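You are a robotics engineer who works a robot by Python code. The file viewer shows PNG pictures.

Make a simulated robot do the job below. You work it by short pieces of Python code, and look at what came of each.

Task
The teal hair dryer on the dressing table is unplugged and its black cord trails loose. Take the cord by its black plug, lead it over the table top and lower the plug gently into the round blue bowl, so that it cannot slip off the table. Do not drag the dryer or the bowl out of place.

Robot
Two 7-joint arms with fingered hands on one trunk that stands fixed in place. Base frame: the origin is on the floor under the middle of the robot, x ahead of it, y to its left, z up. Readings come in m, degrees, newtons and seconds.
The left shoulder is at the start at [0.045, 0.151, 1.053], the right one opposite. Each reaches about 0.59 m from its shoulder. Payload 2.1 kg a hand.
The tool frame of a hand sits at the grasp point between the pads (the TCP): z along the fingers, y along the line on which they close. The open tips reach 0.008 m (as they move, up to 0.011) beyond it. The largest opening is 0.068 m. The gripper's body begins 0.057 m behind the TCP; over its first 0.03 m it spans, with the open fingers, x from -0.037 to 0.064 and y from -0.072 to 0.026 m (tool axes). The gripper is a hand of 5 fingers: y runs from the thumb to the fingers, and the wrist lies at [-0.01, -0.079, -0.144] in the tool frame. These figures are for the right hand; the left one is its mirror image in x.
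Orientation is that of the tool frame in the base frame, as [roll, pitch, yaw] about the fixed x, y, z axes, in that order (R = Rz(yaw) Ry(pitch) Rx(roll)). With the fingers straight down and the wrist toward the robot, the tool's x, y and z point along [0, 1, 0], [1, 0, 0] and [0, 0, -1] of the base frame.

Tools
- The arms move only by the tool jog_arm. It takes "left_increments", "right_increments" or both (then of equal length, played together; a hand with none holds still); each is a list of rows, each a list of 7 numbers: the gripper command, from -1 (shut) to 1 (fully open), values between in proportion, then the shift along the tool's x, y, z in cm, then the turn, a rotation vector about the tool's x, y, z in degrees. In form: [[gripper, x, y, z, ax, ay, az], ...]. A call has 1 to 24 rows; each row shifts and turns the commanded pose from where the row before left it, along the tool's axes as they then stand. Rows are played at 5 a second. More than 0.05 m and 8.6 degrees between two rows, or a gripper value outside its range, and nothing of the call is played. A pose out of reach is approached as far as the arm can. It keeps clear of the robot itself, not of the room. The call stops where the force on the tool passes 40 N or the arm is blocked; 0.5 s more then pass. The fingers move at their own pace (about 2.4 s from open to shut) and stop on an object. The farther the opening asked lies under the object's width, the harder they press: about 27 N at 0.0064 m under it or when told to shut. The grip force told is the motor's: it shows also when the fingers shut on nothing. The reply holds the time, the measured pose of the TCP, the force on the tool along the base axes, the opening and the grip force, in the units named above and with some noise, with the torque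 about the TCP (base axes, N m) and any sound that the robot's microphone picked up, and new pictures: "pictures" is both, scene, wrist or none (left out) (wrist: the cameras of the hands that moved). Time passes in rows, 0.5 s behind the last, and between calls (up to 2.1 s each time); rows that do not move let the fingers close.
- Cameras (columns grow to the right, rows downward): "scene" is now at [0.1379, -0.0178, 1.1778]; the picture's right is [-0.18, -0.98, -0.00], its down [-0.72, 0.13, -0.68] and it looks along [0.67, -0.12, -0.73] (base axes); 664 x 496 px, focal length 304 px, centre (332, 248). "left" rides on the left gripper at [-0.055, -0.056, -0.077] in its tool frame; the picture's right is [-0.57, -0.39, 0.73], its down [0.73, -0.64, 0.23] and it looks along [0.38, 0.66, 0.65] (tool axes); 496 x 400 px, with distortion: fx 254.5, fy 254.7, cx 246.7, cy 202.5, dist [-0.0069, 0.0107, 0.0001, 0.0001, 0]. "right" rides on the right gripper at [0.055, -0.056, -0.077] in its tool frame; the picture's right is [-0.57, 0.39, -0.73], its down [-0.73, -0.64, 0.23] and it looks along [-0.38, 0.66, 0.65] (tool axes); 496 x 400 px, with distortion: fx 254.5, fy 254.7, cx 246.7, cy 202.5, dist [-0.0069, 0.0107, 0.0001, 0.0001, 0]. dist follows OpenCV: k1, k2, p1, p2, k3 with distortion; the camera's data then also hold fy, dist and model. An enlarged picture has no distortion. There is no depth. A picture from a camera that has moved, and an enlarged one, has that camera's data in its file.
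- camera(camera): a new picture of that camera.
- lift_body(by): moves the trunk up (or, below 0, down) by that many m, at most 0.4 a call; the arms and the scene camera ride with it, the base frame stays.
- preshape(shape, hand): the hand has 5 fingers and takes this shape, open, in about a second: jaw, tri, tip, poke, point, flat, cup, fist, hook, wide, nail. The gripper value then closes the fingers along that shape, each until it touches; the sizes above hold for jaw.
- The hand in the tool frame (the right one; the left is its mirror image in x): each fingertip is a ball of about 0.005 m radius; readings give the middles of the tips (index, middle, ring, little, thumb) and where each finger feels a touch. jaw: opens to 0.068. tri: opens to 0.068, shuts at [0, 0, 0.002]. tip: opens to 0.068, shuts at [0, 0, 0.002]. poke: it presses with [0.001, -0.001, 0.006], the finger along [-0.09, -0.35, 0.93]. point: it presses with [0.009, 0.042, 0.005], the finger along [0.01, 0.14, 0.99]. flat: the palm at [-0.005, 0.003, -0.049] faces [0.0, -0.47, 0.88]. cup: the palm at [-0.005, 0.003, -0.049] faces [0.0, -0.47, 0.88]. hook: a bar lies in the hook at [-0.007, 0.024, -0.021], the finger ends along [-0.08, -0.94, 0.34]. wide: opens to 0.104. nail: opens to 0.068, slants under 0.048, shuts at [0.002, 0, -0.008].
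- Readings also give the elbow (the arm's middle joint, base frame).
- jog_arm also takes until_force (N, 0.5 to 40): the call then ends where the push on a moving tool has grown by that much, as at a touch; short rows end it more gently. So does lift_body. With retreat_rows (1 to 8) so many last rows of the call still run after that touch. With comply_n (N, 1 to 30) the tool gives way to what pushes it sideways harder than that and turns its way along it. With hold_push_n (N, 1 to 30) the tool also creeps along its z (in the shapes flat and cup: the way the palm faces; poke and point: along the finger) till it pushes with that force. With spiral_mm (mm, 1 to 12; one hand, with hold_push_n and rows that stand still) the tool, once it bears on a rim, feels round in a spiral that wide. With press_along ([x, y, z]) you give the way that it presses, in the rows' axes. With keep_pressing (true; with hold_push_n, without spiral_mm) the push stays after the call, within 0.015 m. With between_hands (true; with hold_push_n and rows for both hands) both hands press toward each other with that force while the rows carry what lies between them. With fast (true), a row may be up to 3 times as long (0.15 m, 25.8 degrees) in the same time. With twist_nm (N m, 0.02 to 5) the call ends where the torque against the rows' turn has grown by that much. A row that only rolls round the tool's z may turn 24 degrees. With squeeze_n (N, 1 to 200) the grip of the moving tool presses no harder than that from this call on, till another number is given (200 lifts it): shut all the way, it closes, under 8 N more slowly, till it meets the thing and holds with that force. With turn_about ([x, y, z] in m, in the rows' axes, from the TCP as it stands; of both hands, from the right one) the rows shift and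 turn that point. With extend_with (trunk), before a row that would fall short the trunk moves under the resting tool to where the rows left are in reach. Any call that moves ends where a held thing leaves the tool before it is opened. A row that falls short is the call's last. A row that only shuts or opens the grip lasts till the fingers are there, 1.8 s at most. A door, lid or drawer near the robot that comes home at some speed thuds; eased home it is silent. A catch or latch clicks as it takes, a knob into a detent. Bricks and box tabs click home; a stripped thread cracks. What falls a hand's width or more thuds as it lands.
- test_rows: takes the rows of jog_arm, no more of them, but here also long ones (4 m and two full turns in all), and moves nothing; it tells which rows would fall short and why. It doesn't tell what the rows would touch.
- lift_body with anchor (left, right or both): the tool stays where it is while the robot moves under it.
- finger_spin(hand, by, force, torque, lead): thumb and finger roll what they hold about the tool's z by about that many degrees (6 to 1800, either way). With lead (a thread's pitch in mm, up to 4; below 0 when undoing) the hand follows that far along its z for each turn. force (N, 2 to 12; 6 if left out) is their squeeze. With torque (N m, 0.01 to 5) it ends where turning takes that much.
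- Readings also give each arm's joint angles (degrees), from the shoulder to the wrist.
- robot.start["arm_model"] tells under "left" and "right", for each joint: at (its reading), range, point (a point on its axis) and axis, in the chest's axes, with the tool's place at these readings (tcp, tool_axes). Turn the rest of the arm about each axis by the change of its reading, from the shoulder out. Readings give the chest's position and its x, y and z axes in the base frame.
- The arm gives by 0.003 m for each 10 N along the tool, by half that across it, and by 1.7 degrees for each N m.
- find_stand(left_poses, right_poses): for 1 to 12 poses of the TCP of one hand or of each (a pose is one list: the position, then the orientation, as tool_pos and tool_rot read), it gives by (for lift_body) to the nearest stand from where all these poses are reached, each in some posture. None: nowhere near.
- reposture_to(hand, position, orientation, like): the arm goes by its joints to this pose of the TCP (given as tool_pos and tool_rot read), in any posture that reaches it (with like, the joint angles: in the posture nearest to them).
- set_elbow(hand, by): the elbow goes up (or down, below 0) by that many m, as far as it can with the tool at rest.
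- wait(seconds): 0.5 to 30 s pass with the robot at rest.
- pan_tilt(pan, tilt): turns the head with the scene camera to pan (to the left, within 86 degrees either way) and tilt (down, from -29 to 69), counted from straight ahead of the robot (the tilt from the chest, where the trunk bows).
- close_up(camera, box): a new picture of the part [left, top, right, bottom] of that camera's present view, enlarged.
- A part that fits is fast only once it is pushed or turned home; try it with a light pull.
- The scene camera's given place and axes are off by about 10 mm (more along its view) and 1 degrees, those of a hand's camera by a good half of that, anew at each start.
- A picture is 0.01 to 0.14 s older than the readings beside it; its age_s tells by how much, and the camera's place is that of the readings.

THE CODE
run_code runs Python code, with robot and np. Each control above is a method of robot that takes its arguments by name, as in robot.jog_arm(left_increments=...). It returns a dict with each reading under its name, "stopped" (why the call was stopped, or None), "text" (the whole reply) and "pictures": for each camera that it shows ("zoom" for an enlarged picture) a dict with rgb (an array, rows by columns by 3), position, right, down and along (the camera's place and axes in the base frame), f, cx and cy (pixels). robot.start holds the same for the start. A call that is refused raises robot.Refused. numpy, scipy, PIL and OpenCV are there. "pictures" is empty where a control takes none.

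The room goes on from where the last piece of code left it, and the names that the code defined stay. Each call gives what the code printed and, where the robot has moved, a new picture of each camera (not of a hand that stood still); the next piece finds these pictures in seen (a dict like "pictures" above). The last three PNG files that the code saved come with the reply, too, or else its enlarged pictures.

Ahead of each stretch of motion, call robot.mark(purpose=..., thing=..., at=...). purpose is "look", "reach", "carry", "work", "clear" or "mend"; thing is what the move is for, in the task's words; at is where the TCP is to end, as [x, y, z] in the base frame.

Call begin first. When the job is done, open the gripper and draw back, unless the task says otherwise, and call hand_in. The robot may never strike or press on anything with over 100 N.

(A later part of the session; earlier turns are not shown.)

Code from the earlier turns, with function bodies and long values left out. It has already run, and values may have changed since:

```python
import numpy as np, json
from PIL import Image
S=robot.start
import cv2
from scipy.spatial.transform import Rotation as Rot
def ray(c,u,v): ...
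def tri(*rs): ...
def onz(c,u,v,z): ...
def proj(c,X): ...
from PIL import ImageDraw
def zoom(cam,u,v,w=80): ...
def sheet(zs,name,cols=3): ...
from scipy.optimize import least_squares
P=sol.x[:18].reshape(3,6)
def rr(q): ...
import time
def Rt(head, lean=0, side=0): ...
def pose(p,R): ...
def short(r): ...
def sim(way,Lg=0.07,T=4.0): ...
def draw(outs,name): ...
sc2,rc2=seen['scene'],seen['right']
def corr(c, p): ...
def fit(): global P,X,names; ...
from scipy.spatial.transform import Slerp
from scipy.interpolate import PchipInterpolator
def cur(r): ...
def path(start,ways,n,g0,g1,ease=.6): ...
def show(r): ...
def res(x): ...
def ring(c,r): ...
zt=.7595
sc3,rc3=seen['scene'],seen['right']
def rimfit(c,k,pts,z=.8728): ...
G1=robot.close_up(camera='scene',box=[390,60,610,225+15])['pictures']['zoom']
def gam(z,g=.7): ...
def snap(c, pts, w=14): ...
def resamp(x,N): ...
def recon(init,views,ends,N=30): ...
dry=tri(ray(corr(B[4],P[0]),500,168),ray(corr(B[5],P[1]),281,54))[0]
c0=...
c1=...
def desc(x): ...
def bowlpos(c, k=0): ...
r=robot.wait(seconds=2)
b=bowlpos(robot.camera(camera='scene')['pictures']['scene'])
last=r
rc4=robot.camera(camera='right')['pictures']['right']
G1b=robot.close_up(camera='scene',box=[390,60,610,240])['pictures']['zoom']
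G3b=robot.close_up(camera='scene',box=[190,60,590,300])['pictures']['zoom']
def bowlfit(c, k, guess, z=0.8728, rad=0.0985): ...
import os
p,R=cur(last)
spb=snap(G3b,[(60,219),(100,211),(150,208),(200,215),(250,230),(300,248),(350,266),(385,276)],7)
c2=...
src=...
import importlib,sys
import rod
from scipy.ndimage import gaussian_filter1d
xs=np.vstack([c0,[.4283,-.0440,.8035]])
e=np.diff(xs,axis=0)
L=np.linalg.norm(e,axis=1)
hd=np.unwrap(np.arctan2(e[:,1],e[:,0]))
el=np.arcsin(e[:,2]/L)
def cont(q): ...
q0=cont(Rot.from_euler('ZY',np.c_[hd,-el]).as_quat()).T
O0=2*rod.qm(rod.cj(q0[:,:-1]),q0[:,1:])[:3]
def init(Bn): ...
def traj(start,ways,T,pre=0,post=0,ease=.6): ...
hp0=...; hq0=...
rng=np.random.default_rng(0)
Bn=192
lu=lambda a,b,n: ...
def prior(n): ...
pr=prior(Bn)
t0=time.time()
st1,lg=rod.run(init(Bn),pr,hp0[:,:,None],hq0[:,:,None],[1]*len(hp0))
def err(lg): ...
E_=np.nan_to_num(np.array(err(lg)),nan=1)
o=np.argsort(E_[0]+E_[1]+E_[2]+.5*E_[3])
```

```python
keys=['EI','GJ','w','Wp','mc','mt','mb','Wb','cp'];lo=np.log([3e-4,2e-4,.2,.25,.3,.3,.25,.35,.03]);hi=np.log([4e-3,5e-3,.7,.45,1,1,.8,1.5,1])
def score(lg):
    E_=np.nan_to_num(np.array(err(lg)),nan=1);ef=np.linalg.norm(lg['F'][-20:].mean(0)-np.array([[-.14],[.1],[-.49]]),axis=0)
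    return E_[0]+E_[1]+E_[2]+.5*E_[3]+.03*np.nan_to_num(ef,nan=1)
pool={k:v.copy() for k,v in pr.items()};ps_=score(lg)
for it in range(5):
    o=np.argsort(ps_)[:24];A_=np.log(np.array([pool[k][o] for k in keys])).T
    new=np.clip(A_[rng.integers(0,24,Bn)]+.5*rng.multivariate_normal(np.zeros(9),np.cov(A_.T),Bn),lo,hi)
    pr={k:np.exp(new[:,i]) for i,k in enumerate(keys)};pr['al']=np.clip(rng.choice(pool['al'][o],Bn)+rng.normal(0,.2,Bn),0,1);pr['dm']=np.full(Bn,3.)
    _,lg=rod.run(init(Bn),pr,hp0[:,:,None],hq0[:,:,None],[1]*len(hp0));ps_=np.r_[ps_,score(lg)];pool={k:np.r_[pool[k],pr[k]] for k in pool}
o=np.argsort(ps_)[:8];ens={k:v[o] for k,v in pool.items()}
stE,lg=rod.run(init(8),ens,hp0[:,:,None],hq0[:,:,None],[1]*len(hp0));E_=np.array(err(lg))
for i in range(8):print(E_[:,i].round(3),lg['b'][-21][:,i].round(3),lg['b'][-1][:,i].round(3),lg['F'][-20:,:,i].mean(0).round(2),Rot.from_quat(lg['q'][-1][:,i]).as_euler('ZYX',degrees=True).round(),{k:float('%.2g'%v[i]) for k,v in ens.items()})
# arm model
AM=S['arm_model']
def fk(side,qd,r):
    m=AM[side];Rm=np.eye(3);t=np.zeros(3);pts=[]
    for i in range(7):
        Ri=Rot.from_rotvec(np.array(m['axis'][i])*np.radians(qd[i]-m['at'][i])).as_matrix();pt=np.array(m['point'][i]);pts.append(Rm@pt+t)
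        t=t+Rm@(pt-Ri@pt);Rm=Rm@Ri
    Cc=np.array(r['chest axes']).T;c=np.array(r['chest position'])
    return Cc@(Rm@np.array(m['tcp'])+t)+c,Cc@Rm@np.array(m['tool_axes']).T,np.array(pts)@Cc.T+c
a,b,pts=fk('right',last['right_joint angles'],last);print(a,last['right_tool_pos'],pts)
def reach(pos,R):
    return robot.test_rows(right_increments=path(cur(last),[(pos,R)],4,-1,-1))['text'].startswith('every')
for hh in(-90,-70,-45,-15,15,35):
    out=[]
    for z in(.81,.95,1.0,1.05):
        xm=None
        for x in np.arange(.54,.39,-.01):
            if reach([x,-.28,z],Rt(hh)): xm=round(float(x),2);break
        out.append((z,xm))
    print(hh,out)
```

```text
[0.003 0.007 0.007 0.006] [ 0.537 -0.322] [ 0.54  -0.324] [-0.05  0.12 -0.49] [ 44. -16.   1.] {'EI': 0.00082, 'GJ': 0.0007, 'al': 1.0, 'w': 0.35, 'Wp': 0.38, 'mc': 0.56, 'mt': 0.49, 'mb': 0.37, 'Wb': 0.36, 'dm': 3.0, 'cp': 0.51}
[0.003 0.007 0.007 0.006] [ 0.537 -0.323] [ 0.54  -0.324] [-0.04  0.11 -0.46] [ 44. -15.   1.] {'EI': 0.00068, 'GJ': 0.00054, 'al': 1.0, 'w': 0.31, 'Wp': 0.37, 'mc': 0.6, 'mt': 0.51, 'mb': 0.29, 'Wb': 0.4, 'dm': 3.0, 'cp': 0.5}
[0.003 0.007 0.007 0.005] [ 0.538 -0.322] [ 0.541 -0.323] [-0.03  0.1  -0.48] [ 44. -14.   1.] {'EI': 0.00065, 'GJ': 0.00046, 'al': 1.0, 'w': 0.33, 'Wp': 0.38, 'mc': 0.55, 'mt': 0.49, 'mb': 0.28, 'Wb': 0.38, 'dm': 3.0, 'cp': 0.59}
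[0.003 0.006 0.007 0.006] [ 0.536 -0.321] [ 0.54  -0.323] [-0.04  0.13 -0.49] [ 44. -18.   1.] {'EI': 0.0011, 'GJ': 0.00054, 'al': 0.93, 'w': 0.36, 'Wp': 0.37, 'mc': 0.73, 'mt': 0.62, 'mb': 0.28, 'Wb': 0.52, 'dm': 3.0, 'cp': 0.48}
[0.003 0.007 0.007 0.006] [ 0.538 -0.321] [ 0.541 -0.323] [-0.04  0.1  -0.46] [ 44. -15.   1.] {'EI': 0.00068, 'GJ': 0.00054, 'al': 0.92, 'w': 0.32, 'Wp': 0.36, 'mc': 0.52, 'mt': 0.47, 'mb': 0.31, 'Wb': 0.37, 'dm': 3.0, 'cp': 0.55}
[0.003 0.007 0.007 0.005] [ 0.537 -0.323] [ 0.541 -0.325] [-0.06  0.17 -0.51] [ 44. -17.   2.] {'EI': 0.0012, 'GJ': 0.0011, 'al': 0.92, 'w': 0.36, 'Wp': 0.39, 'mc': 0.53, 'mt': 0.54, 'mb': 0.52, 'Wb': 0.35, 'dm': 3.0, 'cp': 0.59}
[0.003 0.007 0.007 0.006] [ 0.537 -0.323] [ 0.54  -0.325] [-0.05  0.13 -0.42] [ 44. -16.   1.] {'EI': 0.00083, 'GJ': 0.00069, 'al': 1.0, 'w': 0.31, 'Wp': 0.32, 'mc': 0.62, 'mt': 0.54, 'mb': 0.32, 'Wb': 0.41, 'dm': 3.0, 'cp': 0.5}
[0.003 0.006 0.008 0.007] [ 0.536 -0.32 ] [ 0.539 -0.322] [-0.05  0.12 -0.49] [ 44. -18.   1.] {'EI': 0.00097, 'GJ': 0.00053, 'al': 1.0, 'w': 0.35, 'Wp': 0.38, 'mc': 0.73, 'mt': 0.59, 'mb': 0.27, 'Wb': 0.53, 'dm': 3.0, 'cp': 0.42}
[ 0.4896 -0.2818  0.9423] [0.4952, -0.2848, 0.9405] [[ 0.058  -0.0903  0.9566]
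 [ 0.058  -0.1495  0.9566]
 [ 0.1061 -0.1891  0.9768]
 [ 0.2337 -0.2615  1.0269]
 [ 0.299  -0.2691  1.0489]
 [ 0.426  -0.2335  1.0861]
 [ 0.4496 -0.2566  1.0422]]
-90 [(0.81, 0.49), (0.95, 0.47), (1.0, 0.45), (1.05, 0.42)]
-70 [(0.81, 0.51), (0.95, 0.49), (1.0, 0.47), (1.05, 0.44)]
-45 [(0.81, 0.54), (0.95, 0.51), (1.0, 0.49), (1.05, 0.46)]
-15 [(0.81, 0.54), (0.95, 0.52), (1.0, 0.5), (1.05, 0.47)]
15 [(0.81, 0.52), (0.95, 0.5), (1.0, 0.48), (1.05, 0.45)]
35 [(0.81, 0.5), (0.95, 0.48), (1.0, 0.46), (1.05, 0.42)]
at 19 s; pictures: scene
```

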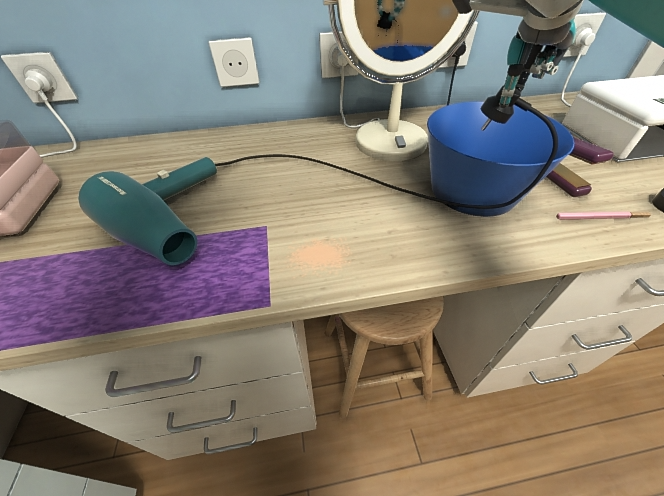

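```python
B0=np.array([.510,-.278]);SH=np.array([.058,-.1495,.9566])
for pos,hh in(([.49,-.28,1.0],-45),([.46,-.28,1.05],-45),([.52,-.28,.81],15),([.5,-.28,.95],15),([.49,-.28,.95],-70),([.52,-.28,.95],-15)):
    print(np.linalg.norm(pos+Rt(hh).apply([-.01,-.079,-.144])-SH).round(3),end=' ')
def evalplans(plans,models,st=None,start=None,T=7,rel=True):
    st=stE if st is None else st;start=(np.array([.494,-.283,.9405]),Rt(-45)) if start is None else start
    HP=[];HQ=[];idx=np.tile(models,len(plans))
    for pl in plans:
        a,b=traj(start,[(w[:3],Rt(*w[3:])) for w in pl],T,0,2.0);HP+=[a]*len(models);HQ+=[b]*len(models)
    HP=np.stack(HP,-1);HQ=np.stack(HQ,-1);held=[1]*(len(HP)-15)+[0 if rel else 1]*15
    s=dict(st,**{k:st[k][...,idx] for k in 'xqb'})
    s2,lg=rod.run(s,{k:v[idx] for k,v in ens.items()},HP,HQ,held);lg['HP']=HP;lg['HQ']=HQ;lg['st']=s2
    return lg
def draw2(lg,ids,name,ts=(15,30,42,55,74,-1)):
    im=Image.new('RGB',(520*len(ids),760),'white');d=ImageDraw.Draw(im)
    for k,i in enumerate(ids):
        f=lambda p:(520*k+(0.15-p[1])*800,(0.85-p[0])*800);g=lambda p:(520*k+(0.15-p[1])*800,750-(p[2]-zt)*800)
        d.line([f((.364,.15)),f((.364,-.48))],fill='brown');d.line([f(q) for q in ring([.51,-.278,0],.0985)],fill='lightblue',width=3);d.line([f(q) for q in ring([.735,-.24,0],.075)],fill='gray')
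        for j,t in enumerate(ts):
            col='black' if t==-1 else ['red','orange','green','cyan','magenta'][j];x=lg['x'][t][:,:,i].T;b=lg['b'][t][:,i];w=3 if t==-1 else 1
            d.line([f(p) for p in x],fill=col,width=w);d.line([g(p) for p in x],fill=col,width=w);d.line([f(q) for q in ring([*b,0],.0985)],fill=col)
        d.line([g((0,b[1]+.0985,.873)),g((0,b[1]+.067,zt)),g((0,b[1]-.067,zt)),g((0,b[1]-.0985,.873))],fill='blue')
    im.save(name)
def rep(lg):
    for i in range(lg['b'].shape[2]):
        db=np.linalg.norm(lg['b'][:,:,i]-B0,axis=1)
        print(i,'bowl',(lg['b'][-1][:,i]-B0).round(3),'max',db.max().round(3),'tip',lg['tip'][:,i].max().round(2),'F',np.linalg.norm(lg['F'][:,:2,i],axis=1).max().round(2),'plug',(lg['x'][-16][:,-1,i]-np.r_[lg['b'][-16][:,i],zt]).round(3),(lg['x'][-1][:,-1,i]-np.r_[lg['b'][-1][:,i],zt]).round(3),Rot.from_quat(lg['q'][-16][:,i]).as_euler('ZYX',degrees=True).round(),'minx',lg['x'][-1][0,:,i].min().round(3))
plans=[
[[.48,-.24,.98,-25],[.465,-.22,1.03,10],[.48,-.27,1.0,15],[.50,-.28,.92,15],[.515,-.28,.808,15]],
[[.48,-.24,.98,-45],[.47,-.23,1.03,-45],[.48,-.30,1.0,-45],[.51,-.31,.92,-45],[.52,-.31,.808,-45]],
[[.48,-.24,.98,-55],[.46,-.23,1.02,-70],[.465,-.31,1.0,-70],[.49,-.33,.92,-70],[.50,-.33,.808,-70]],
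[[.48,-.24,.98,-35],[.475,-.22,1.03,-15],[.495,-.27,1.0,-10],[.52,-.28,.92,-10],[.53,-.28,.808,-10]],
[[.48,-.24,.98,-15],[.45,-.22,1.02,25],[.46,-.27,.99,35],[.485,-.29,.92,35],[.50,-.29,.808,35]],
[[.49,-.25,.97,-35],[.49,-.22,1.0,-25],[.51,-.25,.97,-20],[.525,-.27,.90,-20],[.53,-.28,.808,-20]],
]
lg=evalplans(plans,[0,3,5]);print();rep(lg);draw2(lg,[0,3,6],'sim.png');draw2(lg,[9,12,15],'sim2.png')
```

```text
0.422 0.422 0.42 0.425 0.423 0.424 
0 bowl [ 0.171 -0.074] max 0.186 tip 1.21 F 0.36 plug [-0.153  0.068  0.048] [-0.186  0.068  0.038] [103. -19.   1.] minx 0.485
1 bowl [ 0.105 -0.06 ] max 0.121 tip 1.0 F 0.31 plug [-0.098  0.058  0.049] [-0.131  0.079  0.029] [103. -16.   1.] minx 0.468
2 bowl [ 0.192 -0.088] max 0.211 tip 1.63 F 0.51 plug [-0.186  0.086  0.048] [-0.205  0.085  0.039] [103. -20.   1.] minx 0.494
3 bowl [ 0.041 -0.045] max 0.061 tip 1.44 F 0.33 plug [-0.023  0.016  0.049] [-0.011 -0.024  0.013] [ 45. -15.   1.] minx 0.421
4 bowl [ 0.053 -0.048] max 0.072 tip 1.55 F 0.45 plug [-0.025  0.017  0.049] [-0.005 -0.027  0.013] [ 46. -16.   1.] minx 0.432
5 bowl [ 0.044 -0.044] max 0.063 tip 13.26 F 0.45 plug [-0.023  0.017  0.049] [-0.013 -0.02   0.013] [ 44. -15.   2.] minx 0.42
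6 bowl [ 0.03  -0.048] max 0.057 tip 1.51 F 0.38 plug [-0.031 -0.     0.049] [-0.045 -0.008  0.028] [ 18. -15.   1.] minx 0.398
7 bowl [ 0.039 -0.054] max 0.066 tip 2.58 F 0.43 plug [-0.028  0.003  0.049] [-0.032 -0.027  0.013] [ 20. -16.   1.] minx 0.406
8 bowl [ 0.032 -0.052] max 0.061 tip 16.66 F 0.55 plug [-0.027  0.006  0.049] [-0.04   0.006  0.029] [ 17. -16.   2.] minx 0.402
9 bowl [ 0.067 -0.032] max 0.084 tip 1.64 F 0.45 plug [-0.04   0.031  0.049] [-0.006 -0.013  0.013] [ 79. -13.   1.] minx 0.456
10 bowl [ 0.084 -0.049] max 0.103 tip 2.6 F 0.68 plug [-0.054  0.047  0.049] [-0.042  0.051  0.034] [ 79. -14.   2.] minx 0.486
11 bowl [ 0.072 -0.031] max 0.086 tip 14.06 F 0.72 plug [-0.041  0.031  0.049] [-0.008 -0.016  0.013] [ 78. -14.   1.] minx 0.454
12 bowl [ 0.104 -0.06 ] max 0.12 tip 1.07 F 0.3 plug [-0.114  0.048  0.048] [-0.133  0.068  0.029] [122. -18.   1.] minx 0.467
13 bowl [ 0.106 -0.06 ] max 0.122 tip 0.89 F 0.28 plug [-0.115  0.048  0.049] [-0.152  0.061  0.029] [122. -17.   1.] minx 0.459
14 bowl [ 0.124 -0.064] max 0.14 tip 1.44 F 0.52 plug [-0.121  0.051  0.049] [-0.189  0.059  0.039] [120. -19.   2.] minx 0.437
15 bowl [ 0.051 -0.044] max 0.075 tip 1.22 F 0.56 plug [-0.027  0.045  0.049] [0.008 0.009 0.013] [70. -9.  0.] minx 0.456
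16 bowl [ 0.076 -0.052] max 0.098 tip 1.69 F 0.66 plug [-0.05   0.05   0.049] [-0.043  0.055  0.042] [70. -6.  0.] minx 0.482
17 bowl [ 0.057 -0.041] max 0.075 tip 7.78 F 0.38 plug [-0.03   0.041  0.049] [-0.001 -0.012  0.013] [ 68. -12.   1.] minx 0.445
at 19 s; pictures: sim.png, sim2.png
```

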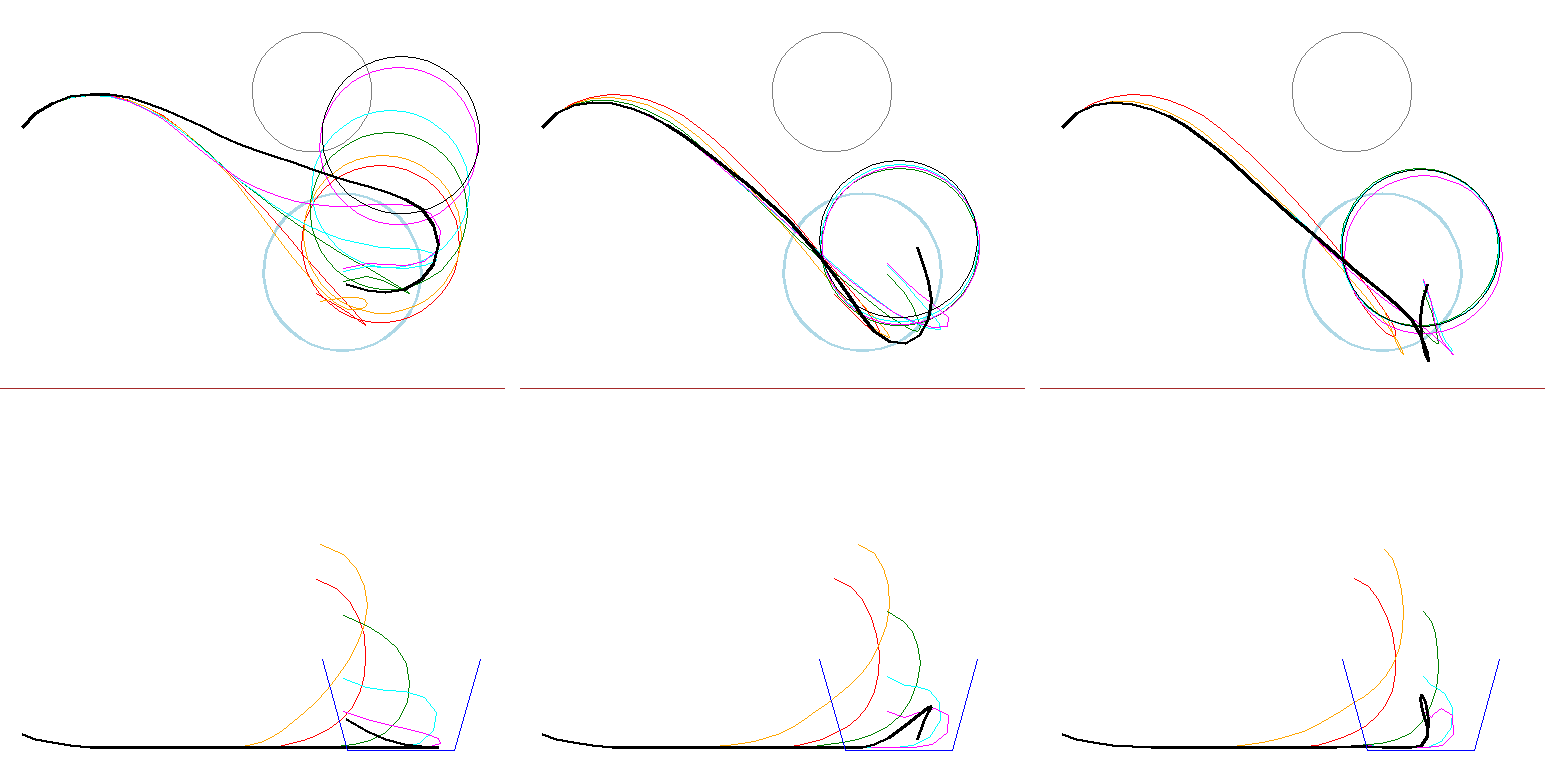

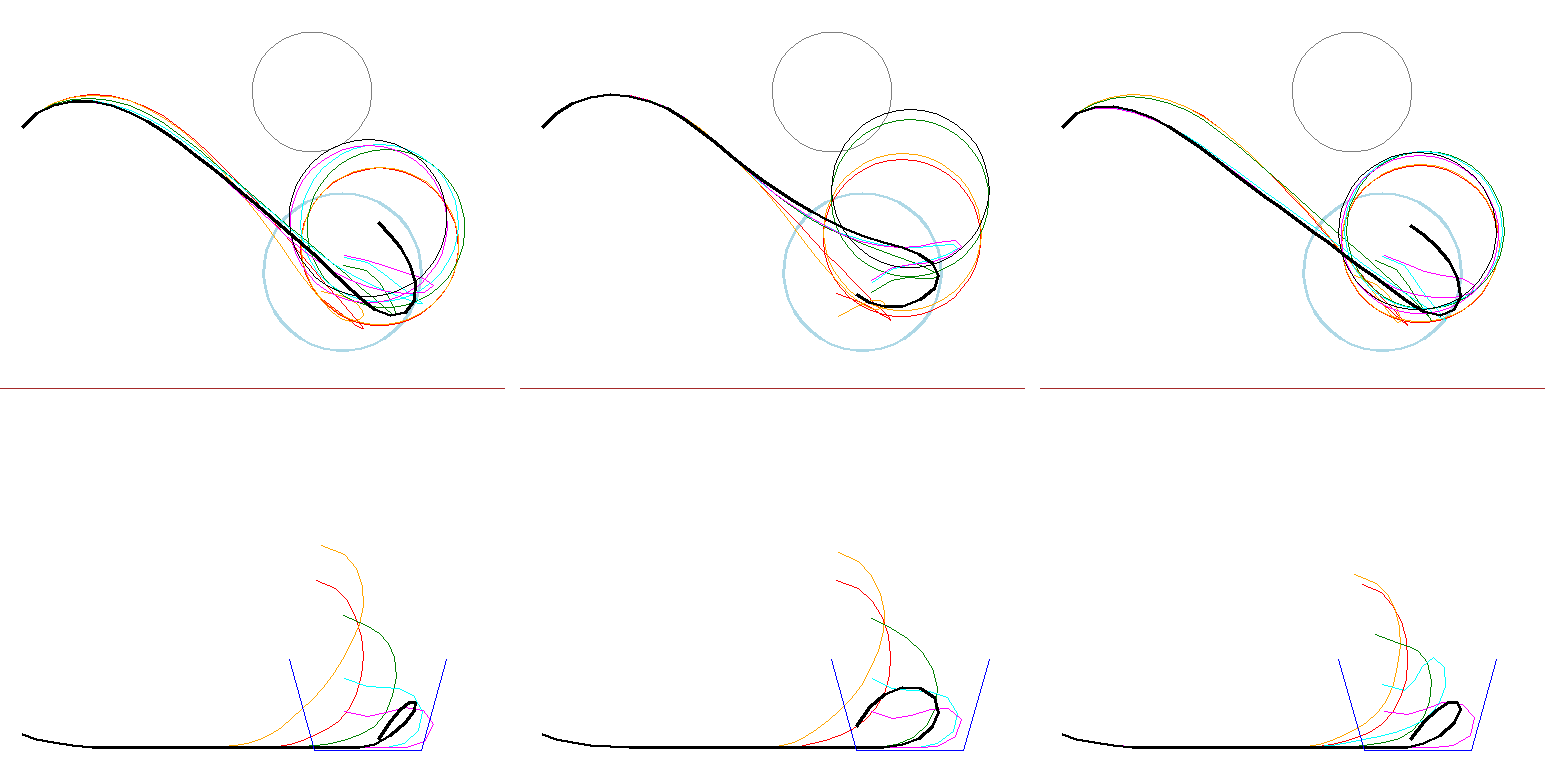

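```python
import pickle,subprocess
pickle.dump(dict(stE=stE,st0=init(8),ens=ens),open('m.pkl','wb'))
open('opt.py','w').write('''
import os
os.environ['OMP_NUM_THREADS']='1';os.environ['OPENBLAS_NUM_THREADS']='1'
import numpy as np,pickle,sys,rod
from scipy.spatial.transform import Rotation as Rot,Slerp
from scipy.interpolate import PchipInterpolator
from scipy.ndimage import median_filter
B0=np.array([.510,-.278]);zt=.7595
def Rt(head,lean=0,side=0): return Rot.from_euler('xyz',[180,0,90+head],degrees=True)*Rot.from_euler('x',-lean,degrees=True)*Rot.from_euler('y',side,degrees=True)
def cont(q):
    s=np.cumprod(np.r_[1,np.sign((q[1:]*q[:-1]).sum(1))]);return q*s[:,None]
FL=Rot.from_euler('x',180,degrees=True)
SP=np.array([[.052,-.056,-.08,.02],[.03,-.055,-.095,.015],[0,-.028,-.05,.016],[-.01,-.01,-.075,.033],[-.025,.012,-.04,.013],[-.01,-.045,-.105,.035],[-.01,-.079,-.144,.04]])
def ev(plans,models,st,ens,start,grip=Rot.identity(),T=7):
    HP=[];HQ=[];SS=[];LL=[];idx=np.tile(models,len(plans));n=len(models)
    for pl in plans:
        pl=np.vstack([start,pl]);ps=pl[:,:3];Rs=Rot.concatenate([Rt(*w[3:]) for w in pl])
        s=np.r_[0,np.cumsum(np.hypot(np.linalg.norm(np.diff(ps,axis=0),axis=1),.1*(Rs[:-1].inv()*Rs[1:]).magnitude())+1e-6)];LL+=[s[-1]]*n;s/=s[-1]
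        t=np.linspace(0,1,int(T*10)+1);t=np.r_[np.clip(t-.6*np.sin(2*np.pi*t)/(2*np.pi),0,1),np.ones(15)]
        p=PchipInterpolator(s,ps)(t);R=Slerp(s,Rs)(t);HP+=[p]*n;HQ+=[cont((R*FL*grip).as_quat())]*n;SS+=[p[:,:,None]+R.as_matrix()@SP[:,:3].T]*n
    HP,HQ,SS=[np.stack(a,-1) for a in(HP,HQ,SS)];held=[1]*(len(HP)-12)+[0]*12
    s2,lg=rod.run(dict(st,**{k:st[k][...,idx] for k in 'xqb'}),{k:v[idx] for k,v in ens.items()},HP,HQ,held);SS=SS[1:]
    b=lg['b'];x=lg['x'];db=np.linalg.norm(b-B0[:,None],axis=1);m={}
    wr=SS[:,:,-1];m['reach']=np.min([np.linalg.norm(wr-np.array([.058-.14*dz,-.1495,.9566+dz])[:,None],axis=1) for dz in(0,.05,.1,.15,.2,.25)],0).max(0)
    a=np.hypot(SS[:,0]-b[:,0,None],SS[:,1]-b[:,1,None])-.066;z=SS[:,2]-zt;t=np.clip((a*.031+z*.112)/(.031**2+.112**2),0,1)
    m['clr']=(np.hypot(a-t*.031,z-t*.112)-SP[:,3,None]).min((0,1))
    m['cc']=(np.linalg.norm(SS[:-12:2,:,:,None]-x[:-12:2,:,None,14:-1],axis=1)-SP[:,3,None,None]).min((0,1,2))
    m['tip']=median_filter(np.minimum(lg['tip'],4),(3,1)).max(0);m['end']=db[-1];m['max']=db.max(0);m['minx']=x[-1,0].min(0)
    m['pr']=np.maximum(np.linalg.norm(x[-1,:2,-1]-b[-1],axis=0),np.linalg.norm(x[-13,:2,-1]-b[-13],axis=0));m['pz']=x[-1,2,-1]-zt;m['len']=np.array(LL)
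    P=lambda v:np.maximum(v,0)
    m['cost']=np.nan_to_num(100*P(m['reach']-.42)+60*P(.006-m['clr'])+30*P(.003-m['cc'])+1.5*P(m['tip']-.5)+20*m['end']+20*P(m['max']-db[0])+60*P(m['pr']-.045)+30*P(m['pz']-.045)+30*P(.38-m['minx'])+.5*m['len'],nan=50)
    lg['st']=s2;return m,lg
if __name__=='__main__':
    D=pickle.load(open('m.pkl','rb'))
    for name in sys.argv[1:]:
        J=pickle.load(open(name+'.job','rb'));mu=np.array(J['mu'],float);rng=np.random.default_rng(1)
        sg=np.tile([.025,.035,.035,18,10,12.],(len(mu),1))*J.get('sg',1);sg[-1,2]=0;sg[-2:,:2]*=.6;s0=sg.copy();best=None
        for it in range(J.get('it',16)):
            pl=mu+sg*rng.normal(size=(96,)+mu.shape);pl[0]=mu
            m,lg=ev(pl,J.get('models',[0,3]),D[J['st']],D['ens'],J['start'],J.get('grip',Rot.identity()),J.get('T',7));c=m['cost'].reshape(96,-1).mean(1);o=np.argsort(c)[:14]
            if best is None or c[o[0]]<best[0]: best=(c[o[0]],pl[o[0]],{k:v.reshape(96,-1)[o[0]].round(3) for k,v in m.items()})
            w=np.log(14.5/np.arange(1,15));w/=w.sum();sg=np.maximum(np.sqrt(.6*sg**2+.4*np.tensordot(w,(pl[o]-mu)**2,1)),.2*s0);mu=np.tensordot(w,pl[o],1)
            pickle.dump((it,best,mu,c[0],np.median(c)),open(name+'.out','wb'))
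''')
sA=[.494,-.283,.9405,-45,0,0];sB=[.4286,-.0439,.8027,-38,0,0]
jobs={
'A1':dict(st='stE',start=sA,mu=[[.48,-.27,.92,-50,0,0],[.47,-.26,.89,-55,0,0],[.46,-.25,.86,-60,0,0],[.47,-.27,.84,-60,0,0],[.49,-.29,.81,-60,0,0]]),
'A2':dict(st='stE',start=sA,mu=[[.48,-.2,1.02,-40,0,0],[.5,-.2,1.15,-20,15,0],[.51,-.3,1.1,10,20,0],[.51,-.32,.93,15,5,0],[.51,-.29,.81,15,0,0]]),
'B1':dict(st='st0',start=sB,mu=[[.46,-.04,.98,-20,0,0],[.5,-.14,1.14,0,15,0],[.5,-.27,1.1,15,15,0],[.5,-.28,.93,20,5,0],[.51,-.29,.81,20,0,0]]),
'B2':dict(st='st0',start=sB,mu=[[.46,-.04,.98,-40,0,0],[.48,-.14,1.14,-50,10,0],[.47,-.29,1.1,-65,5,0],[.49,-.3,.93,-70,5,0],[.5,-.3,.81,-70,0,0]]),
}
def launch(jobs,groups):
    for k,j in jobs.items():pickle.dump(j,open(k+'.job','wb'))
    return [subprocess.Popen([sys.executable,'opt.py']+g,stdout=open(g[0]+'.log','w'),stderr=subprocess.STDOUT) for g in groups]
def status(ks):
    for k in ks:
        if os.path.exists(k+'.out'):
            it,best,mu,c0_,med=pickle.load(open(k+'.out','rb'));print(k,it,round(best[0],2),round(c0_,2),round(med,2),best[2]);print(best[1].round(3))
procs=launch(jobs,[['A1','B1'],['A2','B2']]);time.sleep(50);status(jobs);print(open('A1.log').read())
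```

```text
A1 3 2.23 2.46 6.53 {'reach': array([0.398, 0.398]), 'clr': array([0.02, 0.02]), 'cc': array([0.031, 0.034]), 'tip': array([1.661, 1.416], dtype=float32), 'end': array([0.019, 0.021]), 'max': array([0.055, 0.054]), 'minx': array([0.377, 0.385], dtype=float32), 'pr': array([0.027, 0.035], dtype=float32), 'pz': array([0.013, 0.014], dtype=float32), 'len': array([0.436, 0.436]), 'cost': array([2.447, 2.005])}
[[  0.504  -0.25    0.909 -59.971   9.868  -1.49 ]
 [  0.456  -0.238   0.857 -20.856  -7.039 -20.287]
 [  0.486  -0.255   0.896 -70.918   1.948  13.289]
 [  0.462  -0.301   0.838 -37.    -16.512   5.803]
 [  0.487  -0.29    0.81  -47.34  -13.621  15.179]]
A2 3 1.69 1.83 2.69 {'reach': array([0.409, 0.409]), 'clr': array([0.01, 0.01]), 'cc': array([0.038, 0.039]), 'tip': array([0.56 , 0.535], dtype=float32), 'end': array([0.011, 0.01 ]), 'max': array([0.056, 0.055]), 'minx': array([0.484, 0.457], dtype=float32), 'pr': array([0.063, 0.062], dtype=float32), 'pz': array([0.035, 0.033], dtype=float32), 'len': array([0.753, 0.753]), 'cost': array([1.748, 1.628])}
[[  0.455  -0.224   1.069 -60.355   3.53   -6.703]
 [  0.53   -0.257   1.159 -15.756  15.439   8.077]
 [  0.494  -0.278   1.139   7.122  26.259 -17.288]
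 [  0.502  -0.328   0.885  -7.824   8.661 -15.865]
 [  0.484  -0.254   0.81    6.964 -12.318   5.736]]
at 19 s; pictures: none, as the robot has not moved
```

```python
time.sleep(110);status(['A1','A2'])
```

```text
A1 15 1.41 1.41 1.85 {'reach': array([0.406, 0.406]), 'clr': array([0.026, 0.026]), 'cc': array([0.035, 0.035]), 'tip': array([1.352, 1.088], dtype=float32), 'end': array([0.003, 0.004]), 'max': array([0.057, 0.057]), 'minx': array([0.383, 0.387], dtype=float32), 'pr': array([0.036, 0.042], dtype=float32), 'pz': array([0.013, 0.014], dtype=float32), 'len': array([0.416, 0.416]), 'cost': array([1.585, 1.23 ])}
[[  0.492  -0.27    0.884 -50.804   1.364 -12.453]
 [  0.461  -0.206   0.9   -26.24  -11.071 -29.07 ]
 [  0.479  -0.222   0.924 -68.861  11.314  11.507]
 [  0.473  -0.276   0.851 -56.84   -7.173   9.5  ]
 [  0.49   -0.283   0.81  -50.217 -16.081   8.434]]
A2 15 0.93 0.96 1.17 {'reach': array([0.409, 0.409]), 'clr': array([0.011, 0.011]), 'cc': array([0.038, 0.039]), 'tip': array([0.421, 0.383], dtype=float32), 'end': array([0.004, 0.003]), 'max': array([0.055, 0.054]), 'minx': array([0.474, 0.474], dtype=float32), 'pr': array([0.053, 0.054], dtype=float32), 'pz': array([0.022, 0.022], dtype=float32), 'len': array([0.726, 0.726]), 'cost': array([0.898, 0.964])}
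[[  0.411  -0.221   1.041 -45.672  12.179  14.087]
 [  0.483  -0.253   1.157  -1.188  30.08    7.12 ]
 [  0.468  -0.244   1.076  15.695  43.28   -3.987]
 [  0.518  -0.284   0.906  -5.06   -1.547 -20.517]
 [  0.503  -0.238   0.81  -26.335  -9.075   3.631]]
at 19 s; pictures: none, as the robot has not moved
```

```python
time.sleep(110)
```

```text
at 19 s; pictures: none, as the robot has not moved
```

```python
time.sleep(100);status(jobs)
```

```text
A1 15 1.41 1.41 1.85 {'reach': array([0.406, 0.406]), 'clr': array([0.026, 0.026]), 'cc': array([0.035, 0.035]), 'tip': array([1.352, 1.088], dtype=float32), 'end': array([0.003, 0.004]), 'max': array([0.057, 0.057]), 'minx': array([0.383, 0.387], dtype=float32), 'pr': array([0.036, 0.042], dtype=float32), 'pz': array([0.013, 0.014], dtype=float32), 'len': array([0.416, 0.416]), 'cost': array([1.585, 1.23 ])}
[[  0.492  -0.27    0.884 -50.804   1.364 -12.453]
 [  0.461  -0.206   0.9   -26.24  -11.071 -29.07 ]
 [  0.479  -0.222   0.924 -68.861  11.314  11.507]
 [  0.473  -0.276   0.851 -56.84   -7.173   9.5  ]
 [  0.49   -0.283   0.81  -50.217 -16.081   8.434]]
A2 15 0.93 0.96 1.17 {'reach': array([0.409, 0.409]), 'clr': array([0.011, 0.011]), 'cc': array([0.038, 0.039]), 'tip': array([0.421, 0.383], dtype=float32), 'end': array([0.004, 0.003]), 'max': array([0.055, 0.054]), 'minx': array([0.474, 0.474], dtype=float32), 'pr': array([0.053, 0.054], dtype=float32), 'pz': array([0.022, 0.022], dtype=float32), 'len': array([0.726, 0.726]), 'cost': array([0.898, 0.964])}
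[[  0.411  -0.221   1.041 -45.672  12.179  14.087]
 [  0.483  -0.253   1.157  -1.188  30.08    7.12 ]
 [  0.468  -0.244   1.076  15.695  43.28   -3.987]
 [  0.518  -0.284   0.906  -5.06   -1.547 -20.517]
 [  0.503  -0.238   0.81  -26.335  -9.075   3.631]]
B1 15 0.37 0.38 0.46 {'reach': array([0.374, 0.374]), 'clr': array([0.008, 0.01 ]), 'cc': array([0.034, 0.034]), 'tip': array([0.448, 0.404], dtype=float32), 'end': array([0.003, 0.   ]), 'max': array([0.003, 0.003]), 'minx': array([0.487, 0.483], dtype=float32), 'pr': array([0.044, 0.044], dtype=float32), 'pz': array([0.03 , 0.031], dtype=float32), 'len': array([0.667, 0.667]), 'cost': array([0.394, 0.343])}
[[  0.437  -0.083   0.981 -27.641  -1.992  -2.077]
 [  0.438  -0.111   1.101 -30.918   8.616   4.931]
 [  0.468  -0.127   1.071 -15.274  12.252  -0.258]
 [  0.488  -0.222   0.936  -2.348   6.435 -20.579]
 [  0.48   -0.256   0.81   -8.148  -8.137 -24.199]]
B2 15 0.4 0.41 0.44 {'reach': array([0.402, 0.402]), 'clr': array([0.012, 0.012]), 'cc': array([0.034, 0.034]), 'tip': array([0.472, 0.415], dtype=float32), 'end': array([0.003, 0.003]), 'max': array([0.003, 0.003]), 'minx': array([0.497, 0.495], dtype=float32), 'pr': array([0.032, 0.035], dtype=float32), 'pz': array([0.022, 0.024], dtype=float32), 'len': array([0.687, 0.687]), 'cost': array([0.403, 0.403])}
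[[  0.445  -0.086   0.948 -36.003   0.045  -4.358]
 [  0.477  -0.143   1.103 -34.162   3.506  -4.811]
 [  0.472  -0.219   1.022 -42.766   2.89    6.53 ]
 [  0.475  -0.254   0.93  -47.722  19.71  -11.756]
 [  0.517  -0.278   0.81  -75.739   3.346  11.964]]
at 19 s; pictures: none, as the robot has not moved
```

```python
import opt;importlib.reload(opt)
def best(k): return pickle.load(open(k+'.out','rb'))[1][1]
for k,n in(('A2','sim.png'),('B1','sim2.png'),('B2','sim3.png')):
    m,lg=opt.ev([best(k)],list(range(8)),stE if k[0]=='A' else init(8),ens,jobs[k]['start'])
    print(k);[print(a,v.round(3)) for a,v in m.items() if a in('tip','end','max','pr','pz','clr')]
    draw2(lg,[0,5],n,ts=(20,32,44,54,70,-1))
    for t in range(0,85,6):print(t,lg['x'][t][:,-1,0].round(3),(lg['b'][t][:,0]-B0).round(3),lg['F'][t][:,0].round(2),lg['tip'][t,0].round(2))
```

```text
A2
clr [0.011 0.011 0.011 0.011 0.011 0.011 0.011 0.011]
tip [0.421 0.349 0.351 0.383 0.361 0.508 0.357 0.358]
end [0.004 0.003 0.004 0.003 0.003 0.006 0.003 0.002]
max [0.055 0.055 0.055 0.054 0.054 0.056 0.055 0.053]
pr [0.053 0.062 0.063 0.054 0.063 0.058 0.058 0.055]
pz [0.022 0.041 0.037 0.022 0.041 0.026 0.027 0.022]
0 [ 0.49  -0.28   0.943] [ 0.03  -0.046] [-0.02  0.09 -0.53] 0.42
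6 [ 0.464 -0.262  0.961] [ 0.03  -0.046] [ 0.03  0.1  -0.56] 0.31
12 [ 0.435 -0.24   0.988] [ 0.03  -0.046] [ 0.07  0.08 -0.57] 0.16
18 [ 0.412 -0.223  1.027] [ 0.03  -0.046] [ 0.08  0.07 -0.57] 0.0
24 [ 0.431 -0.23   1.091] [ 0.03  -0.046] [ 0.02  0.11 -0.63] 0.01
30 [ 0.481 -0.252  1.156] [ 0.03  -0.046] [ 0.04  0.09 -0.61] 0.0
36 [ 0.468 -0.244  1.078] [ 0.03  -0.046] [ 0.    0.03 -0.5 ] 0.0
42 [ 0.489 -0.261  0.997] [ 0.03  -0.046] [-0.03  0.03 -0.43] 0.15
48 [ 0.515 -0.281  0.93 ] [ 0.03  -0.046] [ 0.04  0.03 -0.43] 0.17
54 [ 0.517 -0.279  0.878] [ 0.03  -0.046] [ 0.17 -0.04 -0.36] 0.15
60 [ 0.512 -0.262  0.843] [ 0.023 -0.037] [ 0.18 -0.22 -0.15] 0.33
66 [ 0.506 -0.246  0.82 ] [ 0.009 -0.014] [ 0.15 -0.26 -0.15] 0.18
72 [ 0.503 -0.238  0.81 ] [ 0.002 -0.003] [ 0.09 -0.07 -0.28] 0.37
78 [ 0.482 -0.229  0.801] [ 0.002 -0.003] [0. 0. 0.] 0.38
84 [ 0.474 -0.245  0.782] [ 0.002 -0.003] [0. 0. 0.] 0.25
B1
clr [0.008 0.008 0.008 0.01  0.008 0.008 0.008 0.01 ]
tip [0.448 0.407 0.45  0.404 0.44  0.438 0.363 0.387]
end [0.003 0.003 0.003 0.    0.003 0.003 0.003 0.   ]
max [0.003 0.003 0.003 0.003 0.003 0.003 0.003 0.003]
pr [0.044 0.046 0.044 0.044 0.046 0.049 0.046 0.042]
pz [0.03  0.031 0.03  0.031 0.031 0.031 0.031 0.03 ]
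0 [ 0.429 -0.045  0.806] [ 0.    -0.003] [-0.02  0.02 -0.41] 0.01
6 [ 0.43  -0.05   0.831] [ 0.    -0.003] [-0.01  0.02 -0.45] 0.02
12 [ 0.432 -0.058  0.866] [ 0.    -0.003] [-0.01  0.01 -0.48] 0.01
18 [ 0.435 -0.069  0.917] [ 0.    -0.003] [ 0.    0.   -0.51] 0.02
24 [ 0.437 -0.084  0.985] [ 0.    -0.003] [ 0.02  0.01 -0.56] 0.08
30 [ 0.438 -0.102  1.084] [ 0.    -0.003] [ 0.04  0.03 -0.58] 0.0
36 [ 0.468 -0.128  1.07 ] [ 0.    -0.003] [-0.04  0.06 -0.42] 0.12
42 [ 0.483 -0.178  1.005] [ 0.    -0.003] [-0.08  0.06 -0.35] 0.27
48 [ 0.488 -0.22   0.941] [ 0.    -0.003] [-0.1   0.02 -0.36] 0.45
54 [ 0.487 -0.239  0.889] [ 0.    -0.003] [-0.05  0.02 -0.39] 0.14
60 [ 0.485 -0.249  0.849] [ 0.    -0.003] [ 0.04 -0.02 -0.36] 0.1
66 [ 0.482 -0.254  0.822] [ 0.    -0.003] [ 0.06 -0.01 -0.32] 0.31
72 [ 0.48  -0.256  0.81 ] [ 0.    -0.003] [ 0.07 -0.01 -0.32] 0.3
78 [ 0.481 -0.243  0.791] [ 0.    -0.003] [0. 0. 0.] 0.11
84 [ 0.487 -0.243  0.79 ] [ 0.    -0.003] [0. 0. 0.] 0.09
B2
clr [0.012 0.012 0.012 0.012 0.012 0.012 0.012 0.012]
tip [0.472 0.389 0.413 0.415 0.397 0.588 0.409 0.394]
end [0.003 0.003 0.003 0.003 0.003 0.003 0.003 0.003]
max [0.003 0.003 0.003 0.003 0.003 0.003 0.003 0.003]
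pr [0.032 0.037 0.036 0.035 0.033 0.049 0.039 0.033]
pz [0.022 0.02  0.02  0.024 0.022 0.028 0.025 0.022]
0 [ 0.429 -0.045  0.806] [ 0.    -0.003] [-0.02  0.02 -0.41] 0.01
6 [ 0.431 -0.051  0.832] [ 0.    -0.003] [-0.01  0.02 -0.46] 0.02
12 [ 0.434 -0.061  0.867] [ 0.    -0.003] [-0.01  0.01 -0.48] 0.03
18 [ 0.441 -0.076  0.919] [ 0.    -0.003] [ 0.    0.01 -0.52] 0.05
24 [ 0.453 -0.098  0.993] [ 0.    -0.003] [ 0.02  0.02 -0.59] 0.16
30 [ 0.474 -0.127  1.087] [ 0.    -0.003] [ 0.02  0.06 -0.58] 0.07
36 [ 0.475 -0.179  1.076] [ 0.    -0.003] [ 0.02  0.09 -0.44] 0.09
42 [ 0.472 -0.231  0.997] [ 0.    -0.003] [-0.03  0.08 -0.4 ] 0.15
48 [ 0.475 -0.254  0.93 ] [ 0.    -0.003] [-0.01  0.11 -0.42] 0.33
54 [ 0.486 -0.266  0.879] [ 0.    -0.003] [ 0.01  0.12 -0.41] 0.47
60 [ 0.5   -0.273  0.844] [ 0.    -0.003] [ 0.05  0.16 -0.36] 0.34
66 [ 0.511 -0.276  0.82 ] [ 0.    -0.003] [ 0.08  0.16 -0.34] 0.29
72 [ 0.517 -0.277  0.81 ] [ 0.    -0.003] [ 0.11  0.2  -0.35] 0.35
78 [ 0.498 -0.244  0.783] [ 0.    -0.003] [0. 0. 0.] 0.4
84 [ 0.497 -0.252  0.782] [ 0.    -0.003] [0. 0. 0.] 0.28
at 19 s; pictures: sim.png, sim2.png, sim3.png
```

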